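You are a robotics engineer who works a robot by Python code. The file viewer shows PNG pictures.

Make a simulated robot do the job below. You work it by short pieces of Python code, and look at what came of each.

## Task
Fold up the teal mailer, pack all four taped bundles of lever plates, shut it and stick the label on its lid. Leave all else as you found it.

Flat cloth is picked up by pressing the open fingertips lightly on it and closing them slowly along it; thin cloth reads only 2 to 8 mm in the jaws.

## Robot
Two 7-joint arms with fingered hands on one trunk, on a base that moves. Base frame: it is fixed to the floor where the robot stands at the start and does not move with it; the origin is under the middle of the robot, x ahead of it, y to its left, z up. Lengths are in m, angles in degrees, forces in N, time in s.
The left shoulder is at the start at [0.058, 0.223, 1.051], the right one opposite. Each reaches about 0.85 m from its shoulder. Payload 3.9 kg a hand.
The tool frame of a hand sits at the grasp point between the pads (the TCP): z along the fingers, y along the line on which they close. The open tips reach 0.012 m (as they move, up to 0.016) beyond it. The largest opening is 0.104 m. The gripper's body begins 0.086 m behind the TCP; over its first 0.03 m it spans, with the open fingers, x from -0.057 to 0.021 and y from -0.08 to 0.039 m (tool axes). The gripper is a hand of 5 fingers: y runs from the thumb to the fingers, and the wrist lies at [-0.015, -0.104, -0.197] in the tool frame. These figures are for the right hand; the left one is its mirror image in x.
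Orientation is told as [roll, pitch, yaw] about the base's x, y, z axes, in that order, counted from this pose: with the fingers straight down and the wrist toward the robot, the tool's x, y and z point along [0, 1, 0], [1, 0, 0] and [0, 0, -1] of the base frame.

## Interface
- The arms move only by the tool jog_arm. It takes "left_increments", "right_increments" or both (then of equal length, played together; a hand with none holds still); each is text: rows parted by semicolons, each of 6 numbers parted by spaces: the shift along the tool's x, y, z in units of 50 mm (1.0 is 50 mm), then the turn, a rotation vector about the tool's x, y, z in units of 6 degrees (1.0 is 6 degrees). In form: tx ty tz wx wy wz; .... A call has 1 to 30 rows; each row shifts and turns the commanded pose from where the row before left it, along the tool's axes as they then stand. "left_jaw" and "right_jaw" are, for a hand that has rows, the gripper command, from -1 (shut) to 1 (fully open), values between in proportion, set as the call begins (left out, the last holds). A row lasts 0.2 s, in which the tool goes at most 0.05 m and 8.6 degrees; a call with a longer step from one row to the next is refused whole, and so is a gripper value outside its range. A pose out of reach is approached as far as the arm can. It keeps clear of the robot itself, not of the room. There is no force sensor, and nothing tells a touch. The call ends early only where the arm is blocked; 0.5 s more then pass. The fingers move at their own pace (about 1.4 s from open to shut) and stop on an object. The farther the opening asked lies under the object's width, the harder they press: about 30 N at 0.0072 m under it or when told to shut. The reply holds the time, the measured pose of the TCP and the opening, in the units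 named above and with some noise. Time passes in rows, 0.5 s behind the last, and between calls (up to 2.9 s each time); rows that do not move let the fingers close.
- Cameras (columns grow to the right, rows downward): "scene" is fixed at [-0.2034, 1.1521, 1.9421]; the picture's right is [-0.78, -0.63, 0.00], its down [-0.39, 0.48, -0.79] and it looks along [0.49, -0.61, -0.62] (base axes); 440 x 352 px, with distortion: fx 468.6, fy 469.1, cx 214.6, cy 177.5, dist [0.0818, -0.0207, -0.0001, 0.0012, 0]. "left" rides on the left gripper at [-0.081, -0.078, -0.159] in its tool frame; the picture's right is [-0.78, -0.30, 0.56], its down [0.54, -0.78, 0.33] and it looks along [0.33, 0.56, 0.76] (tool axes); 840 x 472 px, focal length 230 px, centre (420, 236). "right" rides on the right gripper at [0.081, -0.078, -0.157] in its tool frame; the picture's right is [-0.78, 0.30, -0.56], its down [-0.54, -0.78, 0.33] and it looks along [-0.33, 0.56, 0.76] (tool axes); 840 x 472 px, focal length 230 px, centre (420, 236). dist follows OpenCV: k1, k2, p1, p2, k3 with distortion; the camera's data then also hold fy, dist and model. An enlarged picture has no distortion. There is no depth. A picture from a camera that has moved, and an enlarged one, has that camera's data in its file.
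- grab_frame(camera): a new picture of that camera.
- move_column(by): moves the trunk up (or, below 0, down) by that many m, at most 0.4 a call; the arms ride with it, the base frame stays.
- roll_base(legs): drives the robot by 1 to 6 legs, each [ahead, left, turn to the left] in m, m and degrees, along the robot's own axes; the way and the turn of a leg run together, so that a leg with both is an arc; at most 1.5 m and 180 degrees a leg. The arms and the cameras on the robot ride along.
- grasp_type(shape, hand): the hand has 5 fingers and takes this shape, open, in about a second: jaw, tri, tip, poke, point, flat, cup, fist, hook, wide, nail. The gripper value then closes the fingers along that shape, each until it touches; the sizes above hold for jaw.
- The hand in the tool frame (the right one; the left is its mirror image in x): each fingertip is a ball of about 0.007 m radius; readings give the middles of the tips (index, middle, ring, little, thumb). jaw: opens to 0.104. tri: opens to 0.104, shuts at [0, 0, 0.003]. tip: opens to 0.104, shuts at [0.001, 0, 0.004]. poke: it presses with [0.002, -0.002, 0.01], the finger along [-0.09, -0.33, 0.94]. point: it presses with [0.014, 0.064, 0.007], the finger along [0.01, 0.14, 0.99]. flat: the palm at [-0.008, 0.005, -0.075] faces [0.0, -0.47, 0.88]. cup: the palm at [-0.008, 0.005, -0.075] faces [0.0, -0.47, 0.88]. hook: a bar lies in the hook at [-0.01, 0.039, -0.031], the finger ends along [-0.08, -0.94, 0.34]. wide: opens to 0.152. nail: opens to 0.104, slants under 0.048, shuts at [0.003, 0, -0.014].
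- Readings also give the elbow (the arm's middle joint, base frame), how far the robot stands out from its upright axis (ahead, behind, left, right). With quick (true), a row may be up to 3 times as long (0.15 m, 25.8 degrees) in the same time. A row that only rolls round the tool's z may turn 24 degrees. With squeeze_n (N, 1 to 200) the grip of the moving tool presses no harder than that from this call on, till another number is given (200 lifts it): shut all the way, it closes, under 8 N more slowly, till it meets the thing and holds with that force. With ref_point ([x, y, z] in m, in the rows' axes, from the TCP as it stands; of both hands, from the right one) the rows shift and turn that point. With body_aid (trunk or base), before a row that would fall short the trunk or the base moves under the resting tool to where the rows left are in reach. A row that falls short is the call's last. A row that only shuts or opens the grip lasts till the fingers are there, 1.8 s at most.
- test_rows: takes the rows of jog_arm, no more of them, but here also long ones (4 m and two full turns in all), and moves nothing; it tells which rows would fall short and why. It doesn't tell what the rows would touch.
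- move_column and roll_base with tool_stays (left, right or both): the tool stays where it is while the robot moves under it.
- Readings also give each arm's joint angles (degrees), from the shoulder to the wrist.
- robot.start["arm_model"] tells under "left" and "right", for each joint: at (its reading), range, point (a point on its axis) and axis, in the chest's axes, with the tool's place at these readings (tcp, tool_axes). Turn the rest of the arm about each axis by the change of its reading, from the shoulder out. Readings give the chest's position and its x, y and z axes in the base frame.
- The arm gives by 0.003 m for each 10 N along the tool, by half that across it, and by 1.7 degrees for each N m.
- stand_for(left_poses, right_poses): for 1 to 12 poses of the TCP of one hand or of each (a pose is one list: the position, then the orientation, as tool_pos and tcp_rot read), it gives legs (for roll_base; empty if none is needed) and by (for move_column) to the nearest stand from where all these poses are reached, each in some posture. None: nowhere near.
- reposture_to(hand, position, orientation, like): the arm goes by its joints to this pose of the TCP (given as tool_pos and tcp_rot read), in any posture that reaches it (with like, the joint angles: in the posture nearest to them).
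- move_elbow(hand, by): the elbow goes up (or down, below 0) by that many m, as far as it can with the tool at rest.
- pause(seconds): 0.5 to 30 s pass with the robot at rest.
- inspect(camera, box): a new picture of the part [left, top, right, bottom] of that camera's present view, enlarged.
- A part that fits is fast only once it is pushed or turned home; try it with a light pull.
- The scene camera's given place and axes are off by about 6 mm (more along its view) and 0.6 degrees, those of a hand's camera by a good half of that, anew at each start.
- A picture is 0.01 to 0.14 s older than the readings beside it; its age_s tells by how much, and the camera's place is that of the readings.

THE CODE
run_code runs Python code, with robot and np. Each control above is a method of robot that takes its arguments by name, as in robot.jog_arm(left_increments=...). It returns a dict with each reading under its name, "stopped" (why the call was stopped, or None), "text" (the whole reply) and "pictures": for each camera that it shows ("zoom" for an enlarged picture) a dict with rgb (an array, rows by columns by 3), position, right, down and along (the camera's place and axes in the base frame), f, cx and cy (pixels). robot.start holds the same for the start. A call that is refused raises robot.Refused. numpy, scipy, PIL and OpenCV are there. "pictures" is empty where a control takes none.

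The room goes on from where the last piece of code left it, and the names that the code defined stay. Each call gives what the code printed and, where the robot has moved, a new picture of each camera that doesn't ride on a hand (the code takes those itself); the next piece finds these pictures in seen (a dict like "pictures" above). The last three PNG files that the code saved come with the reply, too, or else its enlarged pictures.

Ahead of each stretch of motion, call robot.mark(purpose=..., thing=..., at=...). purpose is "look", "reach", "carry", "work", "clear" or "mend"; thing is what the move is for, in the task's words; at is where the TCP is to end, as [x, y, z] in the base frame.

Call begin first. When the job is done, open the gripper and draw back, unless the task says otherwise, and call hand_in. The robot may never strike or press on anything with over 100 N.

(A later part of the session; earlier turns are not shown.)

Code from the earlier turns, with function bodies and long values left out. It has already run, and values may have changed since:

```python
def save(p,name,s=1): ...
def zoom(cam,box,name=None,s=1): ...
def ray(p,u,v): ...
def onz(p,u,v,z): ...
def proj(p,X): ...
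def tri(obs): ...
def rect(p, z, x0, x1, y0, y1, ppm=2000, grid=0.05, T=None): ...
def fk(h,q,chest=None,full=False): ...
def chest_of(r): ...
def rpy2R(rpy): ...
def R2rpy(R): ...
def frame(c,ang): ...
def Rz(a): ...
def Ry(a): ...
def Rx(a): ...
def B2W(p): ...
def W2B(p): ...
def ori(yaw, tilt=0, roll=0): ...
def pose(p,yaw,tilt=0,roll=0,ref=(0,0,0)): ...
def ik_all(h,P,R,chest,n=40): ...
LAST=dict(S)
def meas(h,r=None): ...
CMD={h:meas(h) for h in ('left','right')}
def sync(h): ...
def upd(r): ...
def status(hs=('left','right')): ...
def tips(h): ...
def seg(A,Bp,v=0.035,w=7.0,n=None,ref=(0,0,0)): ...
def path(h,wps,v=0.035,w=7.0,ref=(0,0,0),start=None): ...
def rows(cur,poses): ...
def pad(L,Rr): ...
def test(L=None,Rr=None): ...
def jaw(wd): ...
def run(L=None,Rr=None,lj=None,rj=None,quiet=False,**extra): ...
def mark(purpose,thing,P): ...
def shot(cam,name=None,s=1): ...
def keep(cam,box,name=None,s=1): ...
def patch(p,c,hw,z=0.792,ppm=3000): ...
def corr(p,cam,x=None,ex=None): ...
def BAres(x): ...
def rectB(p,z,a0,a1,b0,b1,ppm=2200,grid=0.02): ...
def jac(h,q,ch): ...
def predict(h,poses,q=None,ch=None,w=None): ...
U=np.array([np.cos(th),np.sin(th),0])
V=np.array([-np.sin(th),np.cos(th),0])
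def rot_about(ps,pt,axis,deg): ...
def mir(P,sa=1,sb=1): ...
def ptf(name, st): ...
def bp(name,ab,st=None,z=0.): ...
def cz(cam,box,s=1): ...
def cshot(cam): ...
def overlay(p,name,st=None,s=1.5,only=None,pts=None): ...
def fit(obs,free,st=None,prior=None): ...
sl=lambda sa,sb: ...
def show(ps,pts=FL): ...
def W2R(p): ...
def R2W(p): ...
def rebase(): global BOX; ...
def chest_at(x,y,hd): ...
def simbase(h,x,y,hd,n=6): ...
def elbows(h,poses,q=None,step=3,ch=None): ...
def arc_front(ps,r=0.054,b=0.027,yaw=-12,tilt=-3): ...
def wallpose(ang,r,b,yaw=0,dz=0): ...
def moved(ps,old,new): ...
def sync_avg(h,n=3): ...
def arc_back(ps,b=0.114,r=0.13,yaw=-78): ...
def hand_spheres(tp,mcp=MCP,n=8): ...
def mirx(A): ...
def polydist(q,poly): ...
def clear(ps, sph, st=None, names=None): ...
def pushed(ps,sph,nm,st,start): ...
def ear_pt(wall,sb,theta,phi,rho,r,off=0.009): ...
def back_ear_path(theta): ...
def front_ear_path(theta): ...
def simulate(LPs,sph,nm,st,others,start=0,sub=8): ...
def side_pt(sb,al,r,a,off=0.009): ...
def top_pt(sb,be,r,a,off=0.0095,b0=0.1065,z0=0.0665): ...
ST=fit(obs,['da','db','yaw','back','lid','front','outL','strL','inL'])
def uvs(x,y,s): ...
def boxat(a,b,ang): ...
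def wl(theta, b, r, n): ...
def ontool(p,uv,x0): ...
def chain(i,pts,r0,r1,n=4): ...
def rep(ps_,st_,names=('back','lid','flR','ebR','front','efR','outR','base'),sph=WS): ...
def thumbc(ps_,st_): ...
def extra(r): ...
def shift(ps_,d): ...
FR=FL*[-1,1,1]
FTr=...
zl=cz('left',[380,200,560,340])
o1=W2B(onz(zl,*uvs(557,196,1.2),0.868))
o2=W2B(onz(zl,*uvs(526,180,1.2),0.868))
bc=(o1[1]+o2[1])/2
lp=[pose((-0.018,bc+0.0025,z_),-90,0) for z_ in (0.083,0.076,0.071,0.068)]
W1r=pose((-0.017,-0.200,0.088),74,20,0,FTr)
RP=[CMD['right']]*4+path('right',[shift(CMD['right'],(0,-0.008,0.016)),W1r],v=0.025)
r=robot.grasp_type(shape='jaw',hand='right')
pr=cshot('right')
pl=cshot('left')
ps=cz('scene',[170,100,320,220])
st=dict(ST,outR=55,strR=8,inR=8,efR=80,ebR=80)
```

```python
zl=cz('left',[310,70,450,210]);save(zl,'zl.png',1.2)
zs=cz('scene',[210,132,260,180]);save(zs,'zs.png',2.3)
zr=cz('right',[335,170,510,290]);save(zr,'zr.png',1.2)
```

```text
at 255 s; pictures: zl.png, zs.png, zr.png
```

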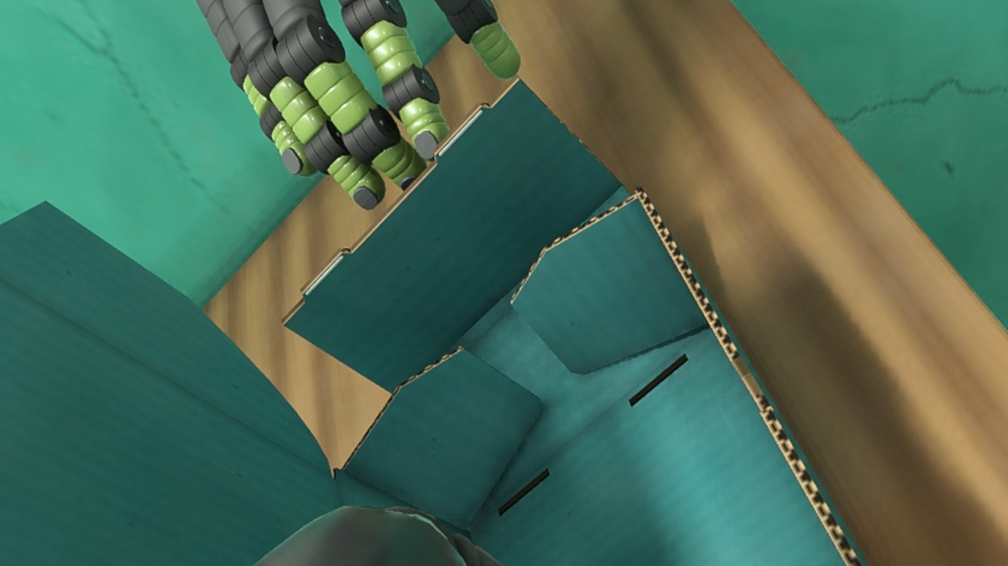

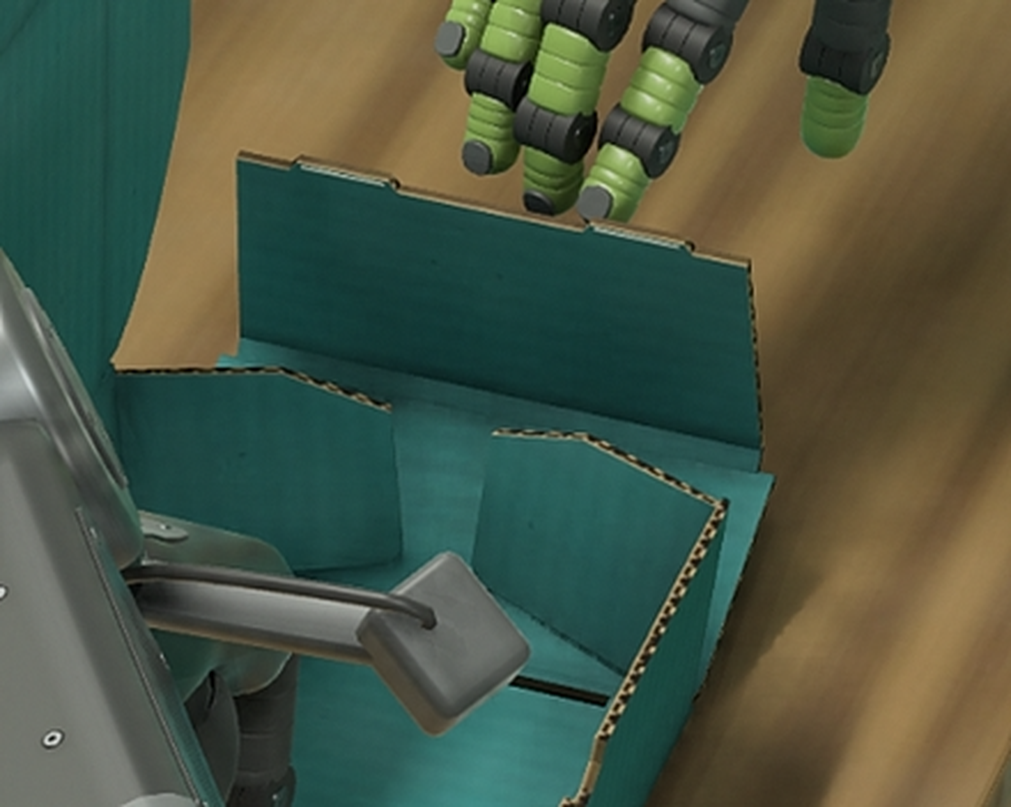

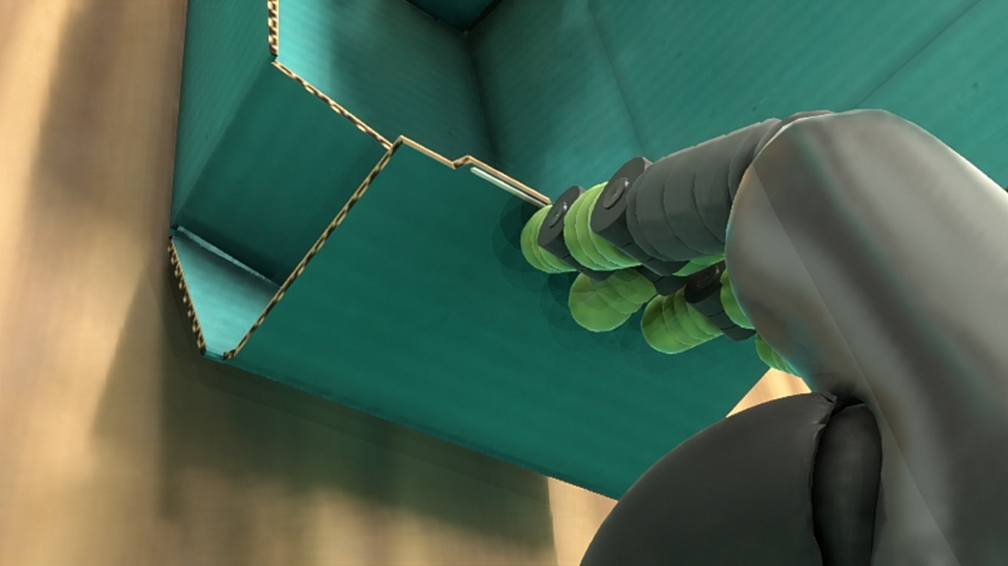

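```python
obs=[(zl,'inR',(-0.064,-0.2445),uvs(519,81,1.2)),(zl,'inR',(0.064,-0.2445),uvs(284,324,1.2)),(zl,'efR',(-0.117,-0.1705),uvs(513,301,1.2)),(zl,'ebR',(0.117,-0.1705),uvs(461,349,1.2)),(zl,'front',(-0.1355,-0.1055),uvs(641,192,1.2)),(zl,'base',(-0.0368,-0.1018),uvs(659,380,1.2)),(zl,'base',(0.0368,-0.1018),uvs(524,493,1.2)),(zl,'back',(0.1325,-0.1055),uvs(340,470,1.2)),
(zs,'inR',(-0.064,-0.2445),uvs(748,265,2.3)),(zs,'inR',(0.064,-0.2445),uvs(238,160,2.3)),(zs,'outR',(-0.071,-0.1745),uvs(772,478,2.3)),(zs,'outR',(0.071,-0.1745),uvs(219,358,2.3)),(zs,'strR',(-0.067,-0.1805),uvs(760,450,2.3)),(zs,'efR',(-0.117,-0.1705),uvs(495,434,2.3)),(zs,'ebR',(0.117,-0.1705),uvs(389,409,2.3)),(zs,'front',(-0.1355,-0.1055),uvs(718,506,2.3)),
(zr,'inR',(-0.064,-0.2445),uvs(400,139,1.2)),(zr,'outR',(-0.071,-0.1745),uvs(204,353,1.2)),(zr,'outR',(-0.071,-0.1085),uvs(171,236,1.2)),(zr,'front',(-0.1355,-0.1055),uvs(272,58,1.2))]
st=fit(obs,['da','db','yaw','front','back','efR','ebR','outR','strR','inR'],dict(ST,outR=28,strR=30,inR=30,efR=70,ebR=70))
ST.update(st);rebase()
print(bp('inR',(0,-0.2445)),bp('efR',(-0.0725,-0.166)),bp('ebR',(0.0725,-0.166)),tips('right').round(4))
overlay(zl,'zl.png',ST,1.2);overlay(zr,'zr.png',ST,1.2)
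```

```text
{'da': 0.0025, 'db': -0.0026, 'yaw': -0.9, 'front': 82.6, 'back': 83.9, 'efR': 70.6, 'ebR': 68.8, 'outR': 24.5, 'strR': 34.4, 'inR': 43.1} res mm [1.  0.6 0.6 0.6 0.3 2.5 1.2 1.5 0.9 1.7 0.5 1.9 1.1 0.4 0.8 1.4 0.5 0.2 1.5 0.9]
box in room [-0.0071  0.1665  0.    ] -0.3
[ 0.     -0.1571  0.0961] [-0.0129 -0.1244  0.0116] [ 0.0133 -0.1262  0.0103] [[-0.0251 -0.1718  0.1002]
 [-0.005  -0.1677  0.1061]
 [ 0.0088 -0.1727  0.1105]
 [ 0.0196 -0.1907  0.1256]
 [-0.0558 -0.269   0.0617]]
at 255 s; pictures: zl.png, zr.png
```

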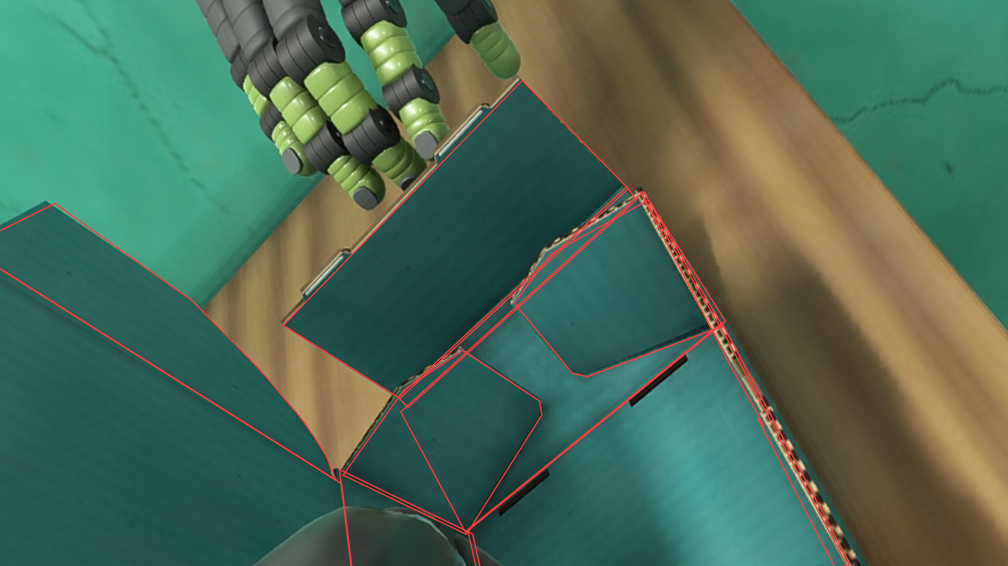

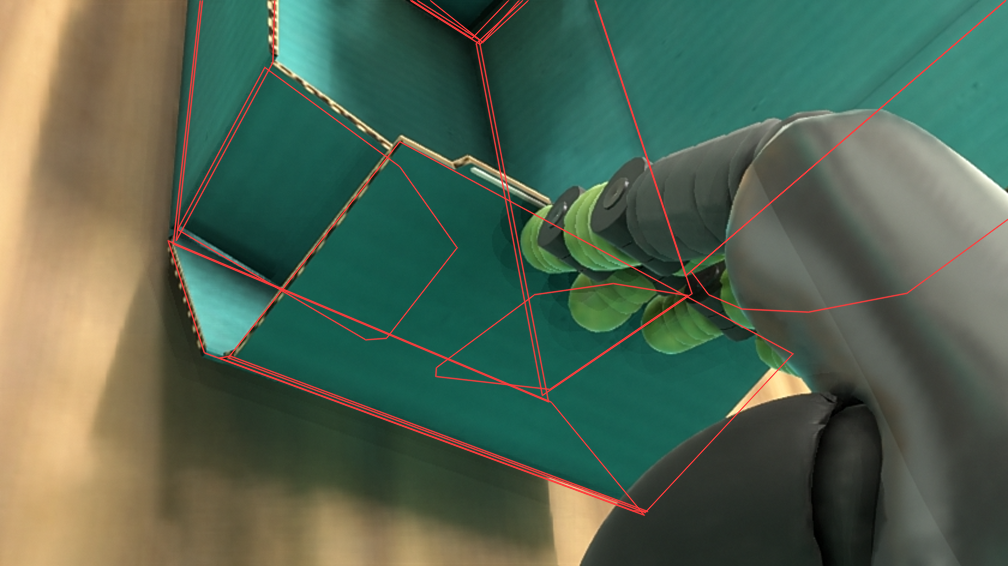

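```python
FTr=np.array([-0.0108,0.0311,0.0038]);TTr=np.array([0.0005,-0.0318,0.0025])
RP=[pose(p_,yw,t_,0,FTr) for p_,yw,t_ in (((-0.013,-0.205,0.088),75,21),((-0.011,-0.206,0.080),77,23),((-0.010,-0.204,0.068),79,25),((-0.010,-0.200,0.056),81,27),((-0.010,-0.192,0.051),82,28),((-0.010,-0.181,0.051),83,28),((-0.010,-0.175,0.055),83,29),((-0.010,-0.169,0.060),84,30),((-0.010,-0.158,0.069),85,32),((-0.010,-0.145,0.078),86,35))]
elbows('right',RP,step=3)
if test(None,RP):
    mark('mend','right side wall of the mailer',RP[-1][0])
    r=run(None,RP,rj=jaw(0.047));extra(r)
status(['left']);print(tips('right').round(4),LAST['right_fingertips'])
pr=cshot('right');pl=cshot('left');ps=cz('scene',[170,100,320,220])
st=dict(ST,outR=63,strR=28,inR=35,efR=86,ebR=86)
overlay(ps,'s.png',st,2.3); zl=cz('left',[310,70,450,210]);overlay(zl,'zl.png',st,1.2); overlay(pr,'r.png',st,1.5)
```

```text
r 0 [ 76.  34. -30.  48. 101. -97. -75.] elbow uvz 0.28 -0.47 0.95 wrist 0.57 -0.55 1.03
r 3 [  79.   28.  -30.   29.  102. -102.  -91.] elbow uvz 0.31 -0.44 0.96 wrist 0.59 -0.56 0.97
r 6 [  77.   26.  -29.   31.  103. -102.  -90.] elbow uvz 0.31 -0.43 0.96 wrist 0.59 -0.54 0.97
r 9 [  78.   23.  -27.   30.  107. -104.  -89.] elbow uvz 0.32 -0.42 0.96 wrist 0.6 -0.52 0.96
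TEST: every row is in reach
right box [-0.0238 -0.1712  0.0631] err mm [-1.1  0.6 -0.2] deg [-0.  -0.1  0.1] w 0.0475 jaw q [76.1, 23.9, -25.8, 33.8, 106.2, -103.5, -87.2] elbow u,v,z 0.32 -0.43 0.9488
stopped None t 257.4 base [0.0384, -0.0137, 8.1] chest [0.0597, -0.0123, 1.0569]
EXTRA: []
left box [-0.0229  0.1093  0.0786] err mm [-0.8  0.5 10.6] deg [-0.4 -0.3  0.2] w 0.0003 jaw q [108.1, 34.6, -98.9, 81.8, 120.8, -56.4, -41.0] elbow u,v,z 0.43 0.31 1.0914
stopped None t 257.4 base [0.0384, -0.0137, 8.1] chest [0.0597, -0.0123, 1.0569]
[[-0.0282 -0.1438  0.0774]
 [-0.0106 -0.1426  0.078 ]
 [ 0.0045 -0.1476  0.0806]
 [ 0.0206 -0.1541  0.0916]
 [-0.0259 -0.1947  0.0427]] [[0.0062, 0.0304, 0.0038], [-0.0113, 0.0326, 0.0047], [-0.0267, 0.0309, 0.0003], [-0.0432, 0.0328, -0.0118], [0.0005, -0.031, 0.0032]]
at 257 s; pictures: scene, s.png, zl.png, r.png
```

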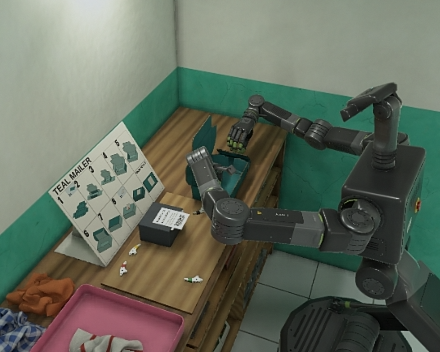

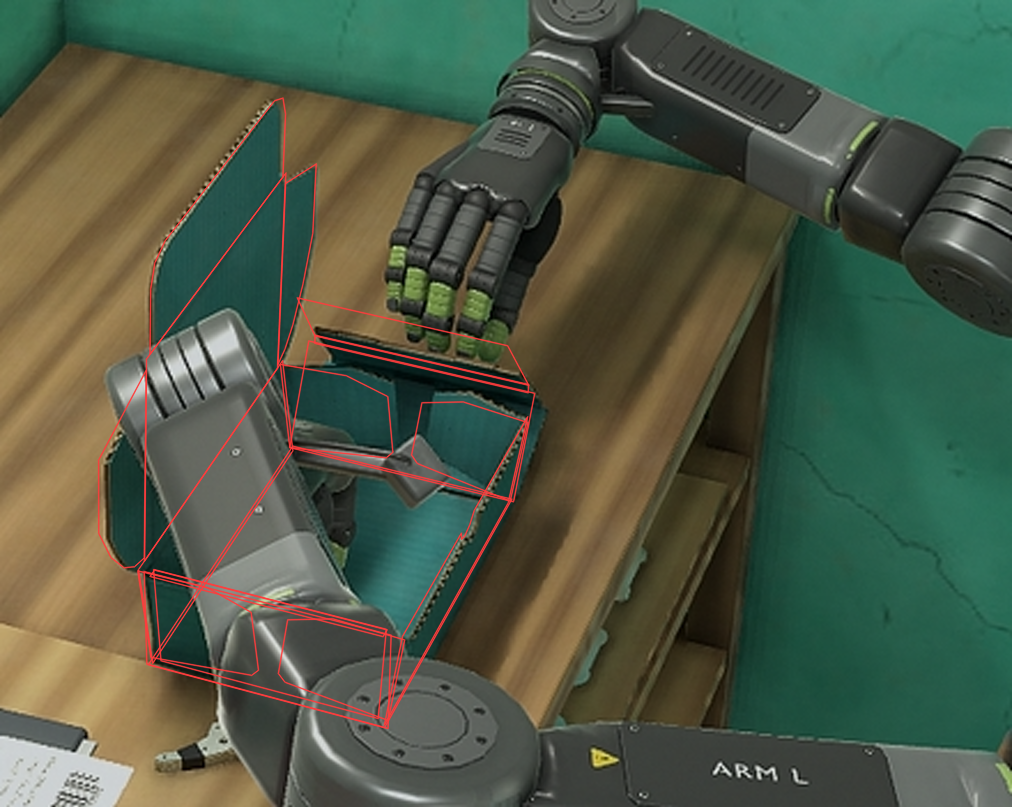

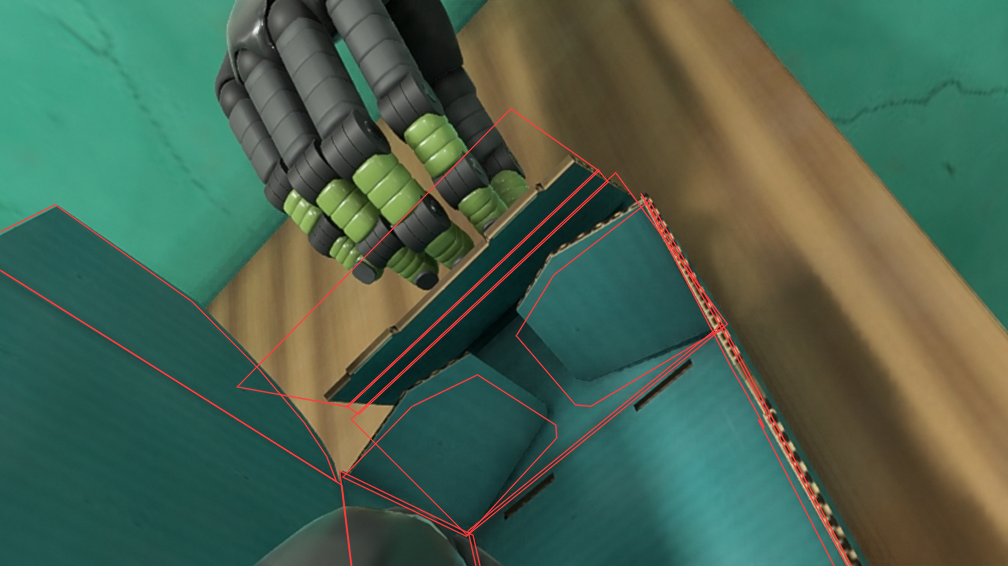

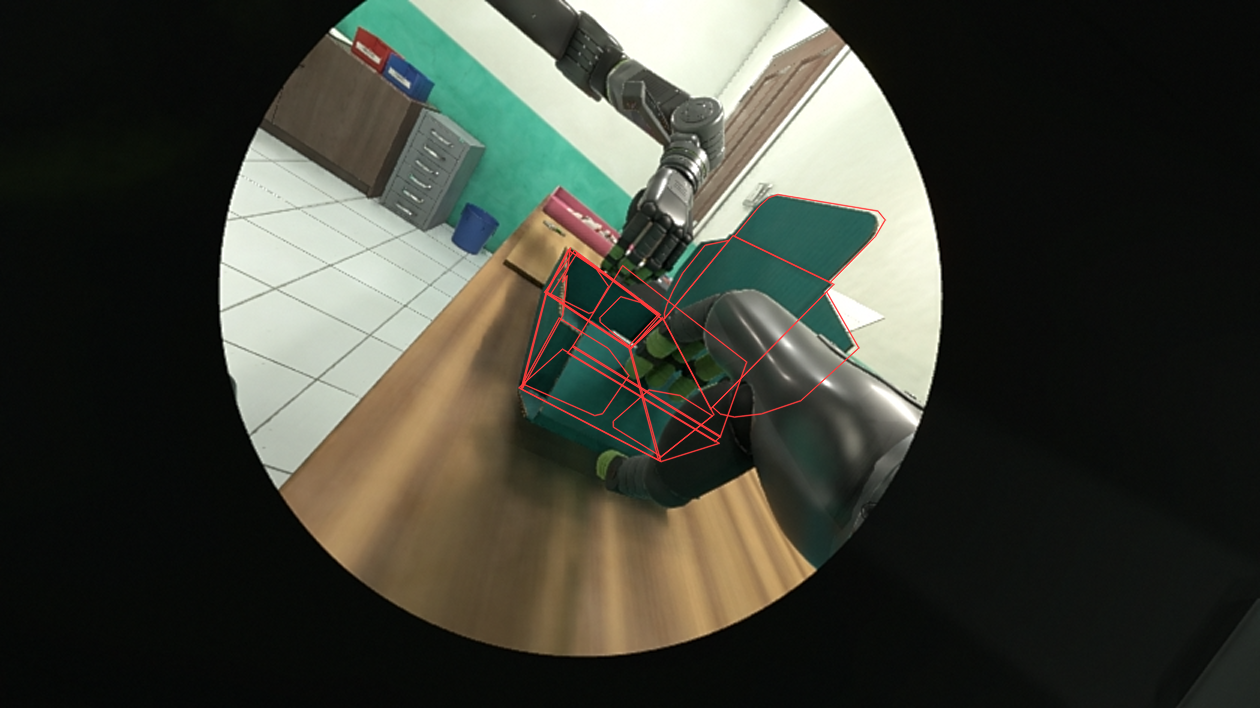

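```python
zs=cz('scene',[210,132,260,180]);save(zs,'zs.png',2.3)
obs=[(zl,'inR',(-0.064,-0.2445),uvs(574,158,1.2)),(zl,'inR',(0.064,-0.2445),uvs(327,398,1.2)),(zl,'efR',(-0.117,-0.1705),uvs(519,309,1.2)),(zl,'ebR',(0.117,-0.1705),uvs(468,354,1.2)),(zl,'front',(-0.1355,-0.1055),uvs(645,197,1.2)),(zl,'base',(-0.0368,-0.1018),uvs(663,385,1.2)),(zl,'base',(0.0368,-0.1018),uvs(529,497,1.2)),(zl,'back',(0.1325,-0.1055),uvs(343,474,1.2)),
(ps,'outR',(-0.071,-0.1745),uvs(545,407,2.3)),(ps,'inR',(0.064,-0.2445),uvs(315,329,2.3)),(ps,'inR',(-0.064,-0.2445),uvs(521,373,2.3)),(ps,'efR',(-0.117,-0.1705),uvs(433,393,2.3)),(ps,'front',(-0.1355,-0.1055),uvs(527,421,2.3)),(ps,'front',(-0.1355,0.1055),uvs(411,640,2.3)),(ps,'outL',(0.071,0.1745),uvs(149,576,2.3)),(ps,'base',(0.0695,0.1085),uvs(155,664,2.3))]
st=fit(obs,['da','db','yaw','front','back','efR','ebR','outR','strR'],dict(ST,inR=56,strR=55))
print(bp('inR',(0,-0.2445),st),bp('efR',(-0.117,-0.1705),st),bp('ebR',(0.117,-0.1705),st),bp('outR',(0,-0.1745),st))
overlay(zl,'zl.png',st,1.2)
```

```text
{'da': -0.003, 'db': 0.0013, 'yaw': 0.8, 'front': 82.8, 'back': 83.5, 'efR': 73.7, 'ebR': 71.9, 'outR': 23.4, 'strR': 52.5} res mm [0.3 0.6 1.  0.4 2.  0.7 0.5 1.3 2.2 1.  0.4 0.6 2.6 1.3 0.4 2.6]
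[-0.0012 -0.1255  0.0801] [-0.0145 -0.1214  0.0562] [ 0.0119 -0.1229  0.0555] [-0.0006 -0.1672  0.0286]
at 257 s; pictures: zs.png, zl.png
```

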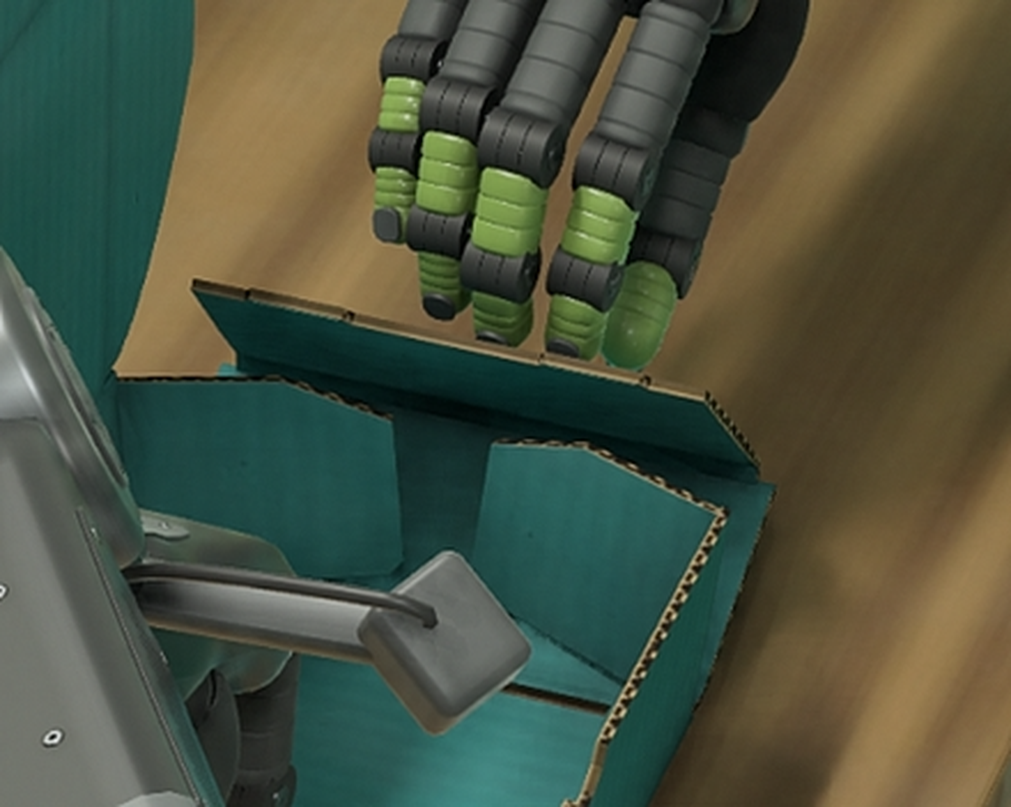

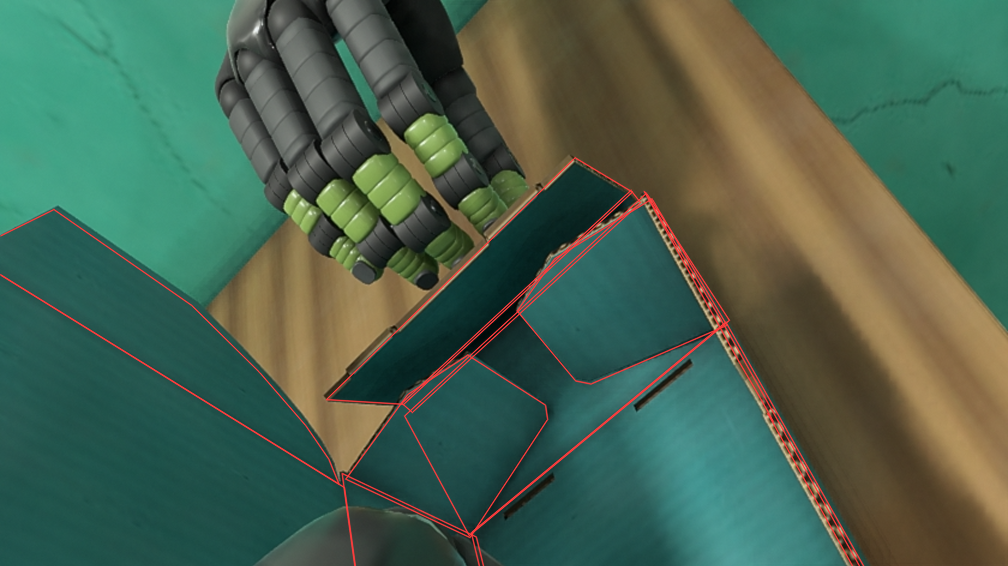

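```python
ST.update(st);rebase()
def camgap(h,q,ch=None):
    ch=ch or chest_of(LAST);P_,A_,pts=fk(h,np.array(q,float),ch,True)[:3]
    cam=P_+A_@np.array([0.081 if h=='right' else -0.081,-0.078,-0.157]);e,w_=pts[3],pts[5]
    ax=(w_-pts[4])/np.linalg.norm(w_-pts[4]);t_=np.clip((cam-pts[4])@ax,0,np.linalg.norm(w_-pts[4]))
    return round(float(np.linalg.norm(cam-pts[4]-t_*ax)),3)
print('now',camgap('right',LAST['right_joint angles']),'earlier ok',camgap('right',[73.6,34.8,-29.2,54.0,101.0,-95.7,-71.5]),camgap('right',[66.2,35.2,-30.9,59.9,98.1,-92.4,-74.2]))
for yaws in ((68,68,68,70,72,75,78,80,82,84,86),(74,74,74,75,76,78,80,83,86,88,90)):
    Tp=[(-0.192,0.034,40),(-0.188,0.024,44),(-0.176,0.023,45),(-0.168,0.026,45),(-0.160,0.032,45),(-0.150,0.039,44),(-0.138,0.045,43),(-0.127,0.048,42),(-0.1185,0.048,40),(-0.1175,0.045,20),(-0.121,0.041,0)]
    P=[pose((-0.032,b_,z_),yw,t_,0,TTr) for (b_,z_,t_),yw in zip(Tp,yaws)]
    Q=predict('right',path('right',P[:1])+P[1:])[-len(P):]
    for q,p_ in zip(Q,P):
        pts=fk('right',q,chest_of(LAST),True)[2]
        print(q.round(),camgap('right',q),'wrist',round(pts[5]@U,2),round(pts[5]@V,2),pts[5][2].round(2),'F',W2B(p_[0]+p_[1]@FTr).round(3))
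```

```text
box in room [-0.0101  0.1679  0.    ] 0.5
now 0.024 earlier ok 0.047 0.05
[ 59.  30. -18.  60. 109. -83. -73.] 0.063 wrist 0.54 -0.52 0.94 F [-0.003 -0.151  0.073]
[ 57.  29. -16.  58. 112. -83. -76.] 0.062 wrist 0.54 -0.52 0.92 F [-0.004 -0.149  0.067]
[ 56.  29. -16.  60. 112. -82. -76.] 0.064 wrist 0.54 -0.51 0.91 F [-0.005 -0.138  0.067]
[ 57.  28. -17.  59. 112. -83. -76.] 0.062 wrist 0.54 -0.5 0.92 F [-0.006 -0.129  0.07 ]
[ 58.  27. -17.  59. 112. -85. -76.] 0.06 wrist 0.55 -0.5 0.92 F [-0.007 -0.12   0.076]
[ 60.  26. -19.  57. 112. -87. -76.] 0.057 wrist 0.56 -0.49 0.93 F [-0.009 -0.108  0.082]
[ 62.  25. -20.  56. 111. -89. -75.] 0.054 wrist 0.57 -0.48 0.94 F [-0.011 -0.094  0.087]
[ 63.  24. -22.  56. 111. -90. -75.] 0.053 wrist 0.58 -0.46 0.95 F [-0.013 -0.082  0.089]
[ 65.  23. -23.  56. 110. -91. -75.] 0.052 wrist 0.59 -0.45 0.95 F [-0.014 -0.072  0.087]
[ 71.  23. -34.  60.  98. -92. -68.] 0.056 wrist 0.6 -0.4 1.01 F [-0.015 -0.059  0.065]
[ 77.  22. -44.  63.  87. -95. -63.] 0.058 wrist 0.6 -0.34 1.04 F [-0.016 -0.059  0.04 ]
[ 63.  28. -20.  52. 110. -91. -78.] 0.05 wrist 0.56 -0.52 0.94 F [-0.008 -0.148  0.073]
[ 62.  27. -18.  50. 112. -91. -81.] 0.048 wrist 0.56 -0.53 0.92 F [-0.008 -0.147  0.067]
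[ 60.  27. -18.  52. 113. -89. -80.] 0.051 wrist 0.56 -0.52 0.91 F [-0.009 -0.135  0.067]
[ 61.  26. -18.  52. 113. -90. -80.] 0.051 wrist 0.56 -0.51 0.92 F [-0.009 -0.127  0.07 ]
[ 61.  26. -18.  53. 113. -90. -79.] 0.051 wrist 0.56 -0.5 0.92 F [-0.01  -0.119  0.076]
[ 63.  25. -19.  53. 112. -91. -78.] 0.05 wrist 0.57 -0.49 0.93 F [-0.011 -0.107  0.082]
[ 64.  24. -21.  54. 112. -91. -77.] 0.049 wrist 0.58 -0.48 0.94 F [-0.013 -0.094  0.087]
[ 66.  23. -22.  52. 111. -93. -77.] 0.046 wrist 0.59 -0.46 0.95 F [-0.015 -0.081  0.089]
[ 68.  21. -24.  50. 110. -95. -78.] 0.042 wrist 0.6 -0.45 0.95 F [-0.017 -0.07   0.087]
[ 73.  22. -34.  56.  99. -95. -72.] 0.048 wrist 0.61 -0.4 1.01 F [-0.019 -0.058  0.065]
[ 78.  21. -44.  61.  88. -97. -67.] 0.051 wrist 0.61 -0.34 1.04 F [-0.021 -0.058  0.04 ]
at 257 s; pictures: none, as the robot has not moved
```

```python
RP=[pose((-0.032,b_,z_),yw,t_,0,TTr) for b_,z_,t_,yw in ((-0.195,0.039,37,80),(-0.194,0.033,40,74),(-0.189,0.025,44,69),(-0.178,0.023,45,68),(-0.172,0.024,45,69),(-0.167,0.027,45,70))]
if test(None,RP):
    mark('mend','right side wall of the mailer',RP[-1][0])
    r=run(None,RP);extra(r)
status(['left']);print(tips('right').round(4),LAST['right_fingertips'])
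pr=cshot('right');pl=cshot('left');ps=cz('scene',[170,100,320,220])
st=dict(ST,outR=35,strR=55,inR=55,efR=78,ebR=78)
overlay(ps,'s.png',st,2.3); zl=cz('left',[310,70,450,210]);overlay(zl,'zl.png',st,1.2); overlay(pr,'r.png',st,1.5)
```

```text
TEST: every row is in reach
right box [-0.0267 -0.1477  0.0519] err mm [-2.2 -0.   0.6] deg [ 0.3 -0.3 -0.3] w 0.0469 jaw q [56.0, 29.0, -17.6, 61.5, 113.7, -81.8, -75.6] elbow u,v,z 0.25 -0.44 0.8688
stopped None t 259.1 base [0.0384, -0.0137, 8.1] chest [0.0594, -0.0122, 1.0564]
EXTRA: []
left box [-0.0185  0.1082  0.0786] err mm [-0.9  0.5 10.6] deg [-0.4 -0.3  0.2] w 0.0003 jaw q [108.1, 34.6, -98.9, 81.7, 120.8, -56.4, -41.0] elbow u,v,z 0.43 0.31 1.0892
stopped None t 259.1 base [0.0384, -0.0137, 8.1] chest [0.0594, -0.0122, 1.0564]
[[-0.0229 -0.1209  0.0707]
 [-0.0081 -0.1291  0.0698]
 [ 0.0059 -0.1365  0.0738]
 [ 0.0189 -0.149   0.0836]
 [-0.0339 -0.1659  0.0276]] [[0.0058, 0.032, 0.0056], [-0.011, 0.0296, 0.0045], [-0.0267, 0.0309, 0.0003], [-0.0432, 0.0328, -0.0118], [0.0005, -0.031, 0.0032]]
at 259 s; pictures: scene, s.png, zl.png, r.png
```

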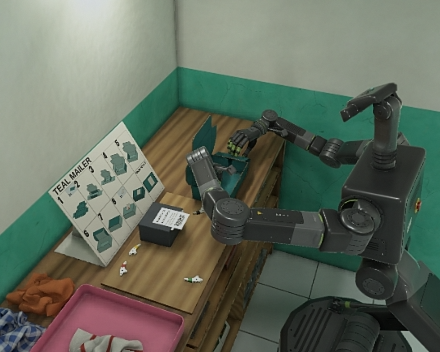

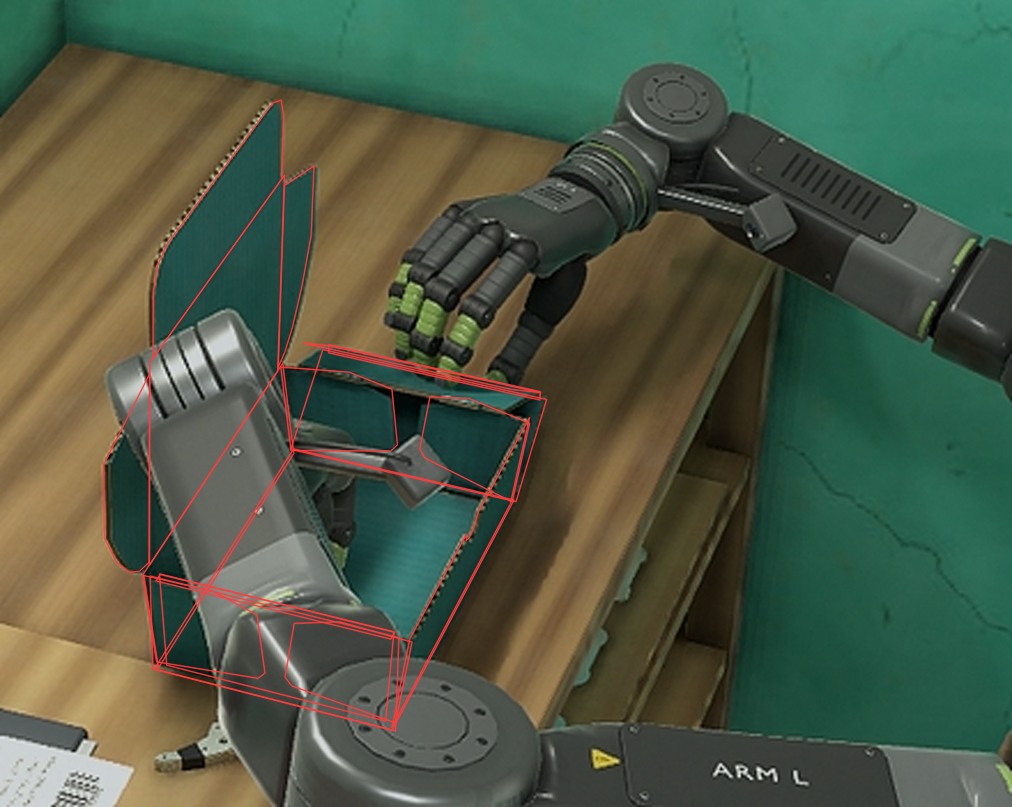

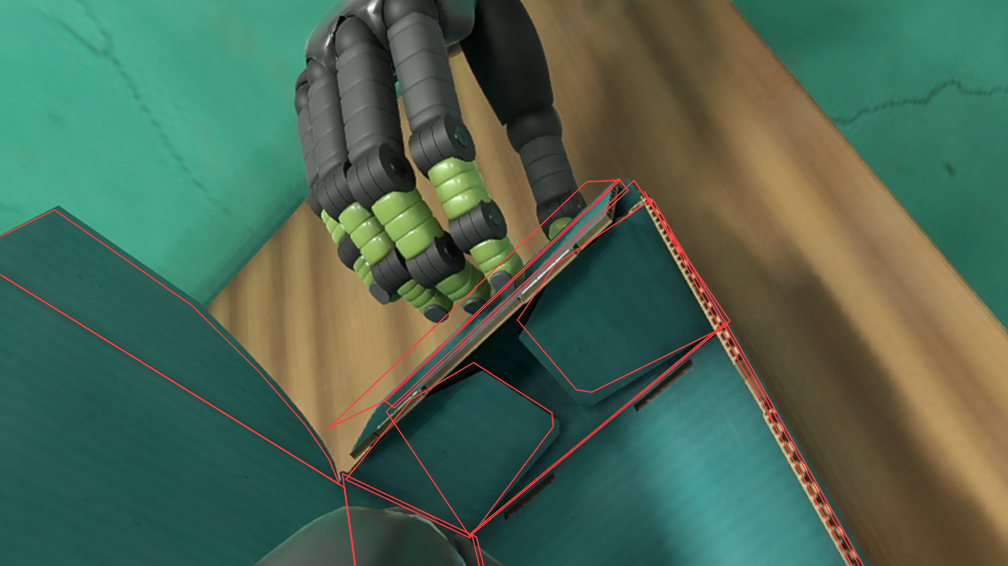

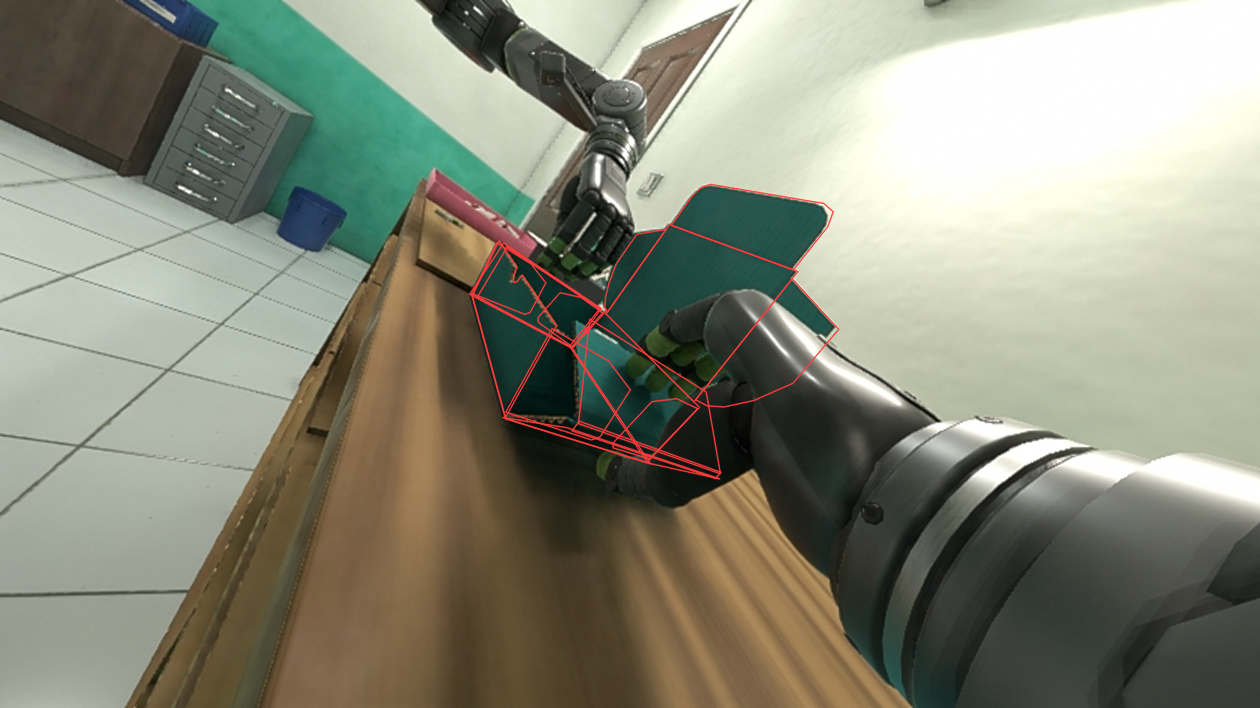

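```python
RP=[pose((a_,b_,z_),yw,t_,0,TTr) for a_,b_,z_,t_,yw in ((-0.032,-0.160,0.034,48,72),(-0.031,-0.150,0.041,47,75),(-0.030,-0.138,0.046,45,78),(-0.029,-0.127,0.048,43,81),(-0.028,-0.1195,0.048,41,84))]
if test(None,RP):
    mark('work','right side wall of the mailer',RP[-1][0])
    r=run(None,RP);extra(r)
status(['left']);print(tips('right').round(4),LAST['right_fingertips'])
pr=cshot('right');pl=cshot('left');ps=cz('scene',[170,100,320,220])
ST.update(outR=89,strR=35,inR=37,efR=90,ebR=90)
overlay(ps,'s.png',ST,2.3); zl=cz('left',[310,70,450,210]);overlay(zl,'zl.png',ST,1.2); overlay(pr,'r.png',ST,1.5)
```

```text
TEST: every row is in reach
right box [-0.0268 -0.0988  0.0723] err mm [-1.6 -1.4  1.6] deg [-0.1 -0.1  0.1] w 0.0472 jaw q [66.8, 22.6, -24.1, 52.2, 111.6, -93.2, -77.0] elbow u,v,z 0.3 -0.41 0.9017
stopped None t 260.6 base [0.0384, -0.0137, 8.0] chest [0.0597, -0.012, 1.0564]
EXTRA: []
left box [-0.0185  0.1082  0.0786] err mm [-0.9  0.5 10.6] deg [-0.4 -0.3  0.2] w 0.0003 jaw q [108.2, 34.6, -98.9, 81.8, 120.8, -56.4, -40.9] elbow u,v,z 0.43 0.31 1.0892
stopped None t 260.6 base [0.0384, -0.0137, 8.0] chest [0.0597, -0.012, 1.0564]
[[-0.0312 -0.0731  0.0882]
 [-0.0134 -0.0739  0.0894]
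 [ 0.0022 -0.0781  0.0923]
 [ 0.0179 -0.0862  0.1028]
 [-0.0288 -0.1218  0.0499]] [[0.007, 0.0294, 0.0044], [-0.0108, 0.0309, 0.0042], [-0.0267, 0.0309, 0.0003], [-0.0432, 0.0328, -0.0118], [-0.0003, -0.0322, 0.0018]]
at 261 s; pictures: scene, s.png, zl.png, r.png
```

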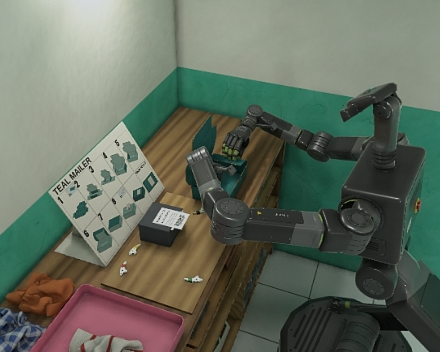

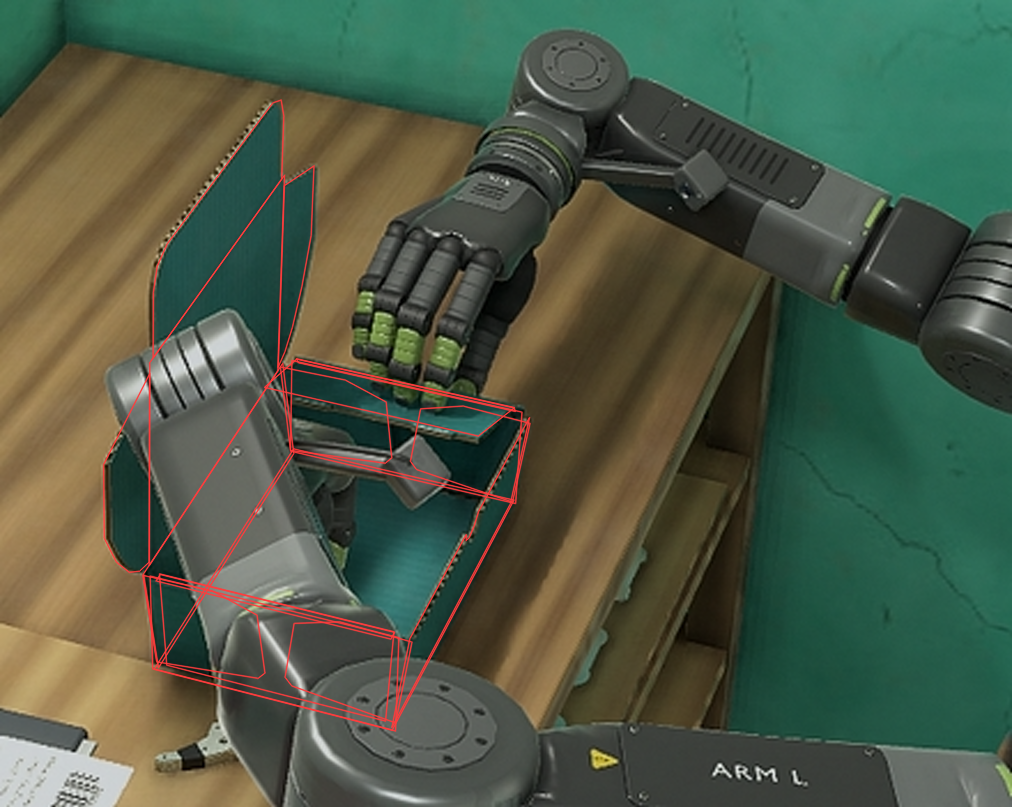

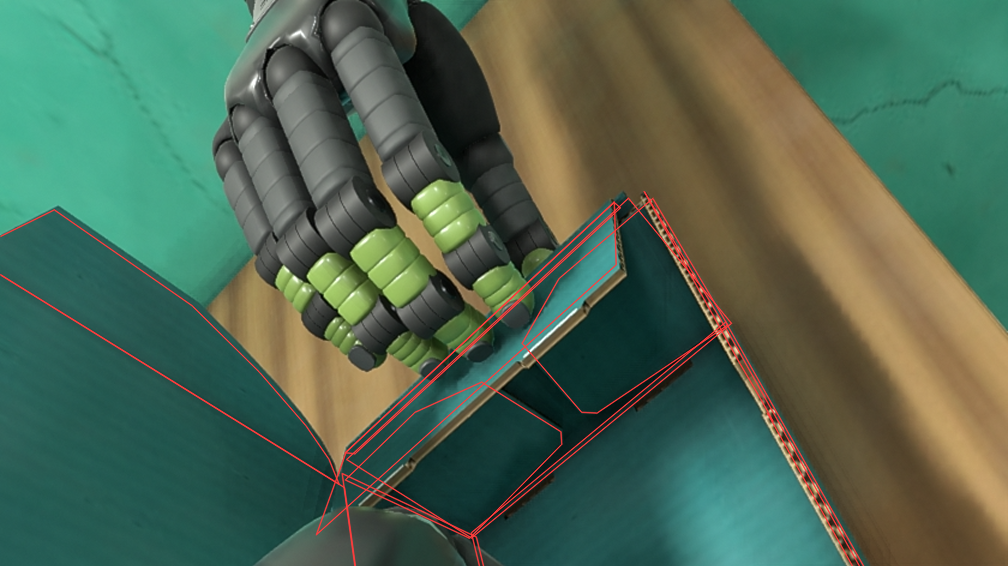

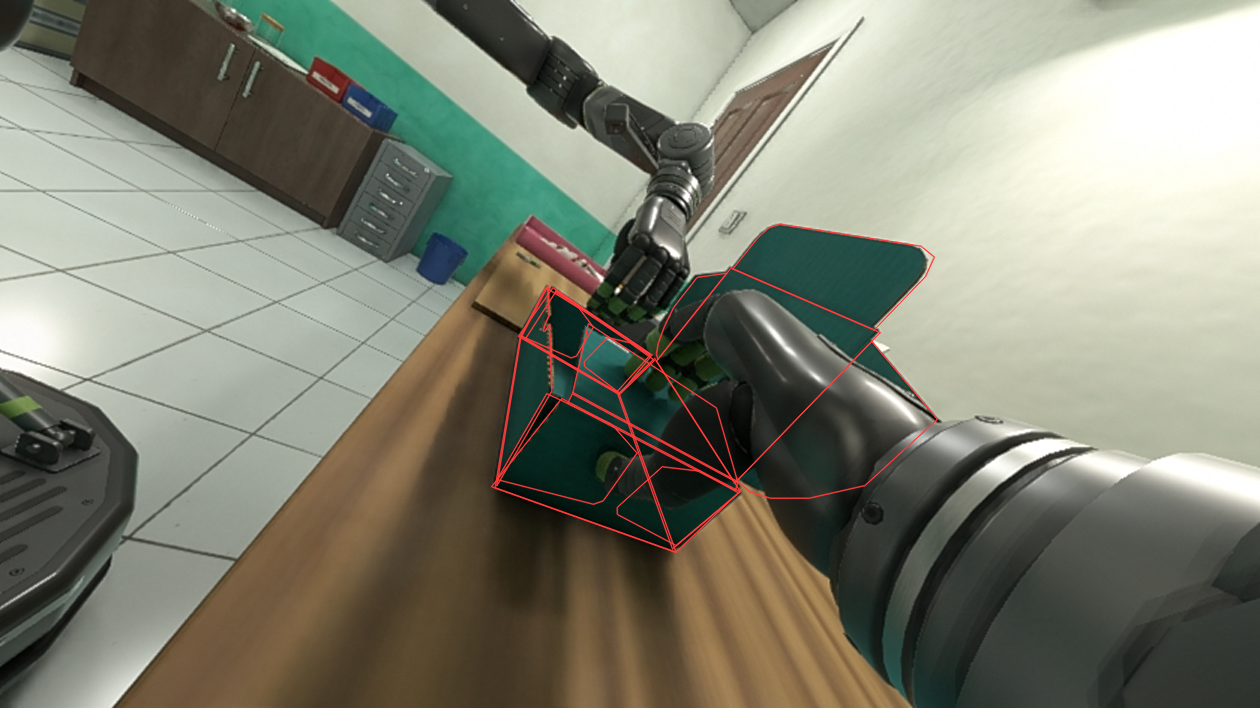

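```python
RP=[pose((-0.027,b_,z_),yw,t_,0,TTr) for b_,z_,t_,yw in ((-0.117,0.047,36,85),(-0.116,0.0465,30,85.5),(-0.116,0.046,24,86),(-0.116,0.045,18,86.5),(-0.1165,0.044,12,87),(-0.1175,0.043,6,87.5),(-0.120,0.041,1,88),(-0.122,0.040,-2,88))]
print([camgap('right',q) for q in predict('right',RP)])
if test(None,RP):
    mark('work','right inner wall of the mailer',RP[-1][0])
    r=run(None,RP);extra(r)
status(['left']);print(tips('right').round(4))
ST.update(outR=89,strR=68,inR=66)
pr=cshot('right');pl=cshot('left');ps=cz('scene',[170,100,320,220])
overlay(ps,'s.png',ST,2.3); zl=cz('left',[310,70,450,210]);overlay(zl,'zl.png',ST,1.2); overlay(pr,'r.png',ST,1.5)
```

```text
[0.046, 0.049, 0.05, 0.052, 0.053, 0.054, 0.054, 0.054]
TEST: every row is in reach
right box [-0.0261 -0.089   0.0436] err mm [-0.7  1.2  2.2] deg [ 0.1 -0.2  0.1] w 0.0468 jaw q [79.3, 21.1, -46.4, 61.8, 87.3, -95.7, -63.8] elbow u,v,z 0.33 -0.41 0.9574
stopped None t 262.7 base [0.0384, -0.0136, 8.1] chest [0.0597, -0.0106, 1.0558]
EXTRA: []
left box [-0.0185  0.1085  0.0786] err mm [-0.9  0.8 10.6] deg [-0.5 -0.3  0.2] w 0.0003 jaw q [108.3, 34.6, -98.9, 81.9, 120.8, -56.4, -40.9] elbow u,v,z 0.43 0.31 1.0892
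stopped None t 262.7 base [0.0384, -0.0136, 8.1] chest [0.0597, -0.0106, 1.0558]
[[-0.0321 -0.0595  0.0382]
 [-0.0142 -0.0586  0.0384]
 [ 0.0016 -0.059   0.0424]
 [ 0.0182 -0.0573  0.0545]
 [-0.0272 -0.1199  0.0419]]
at 263 s; pictures: scene, s.png, zl.png, r.png
```

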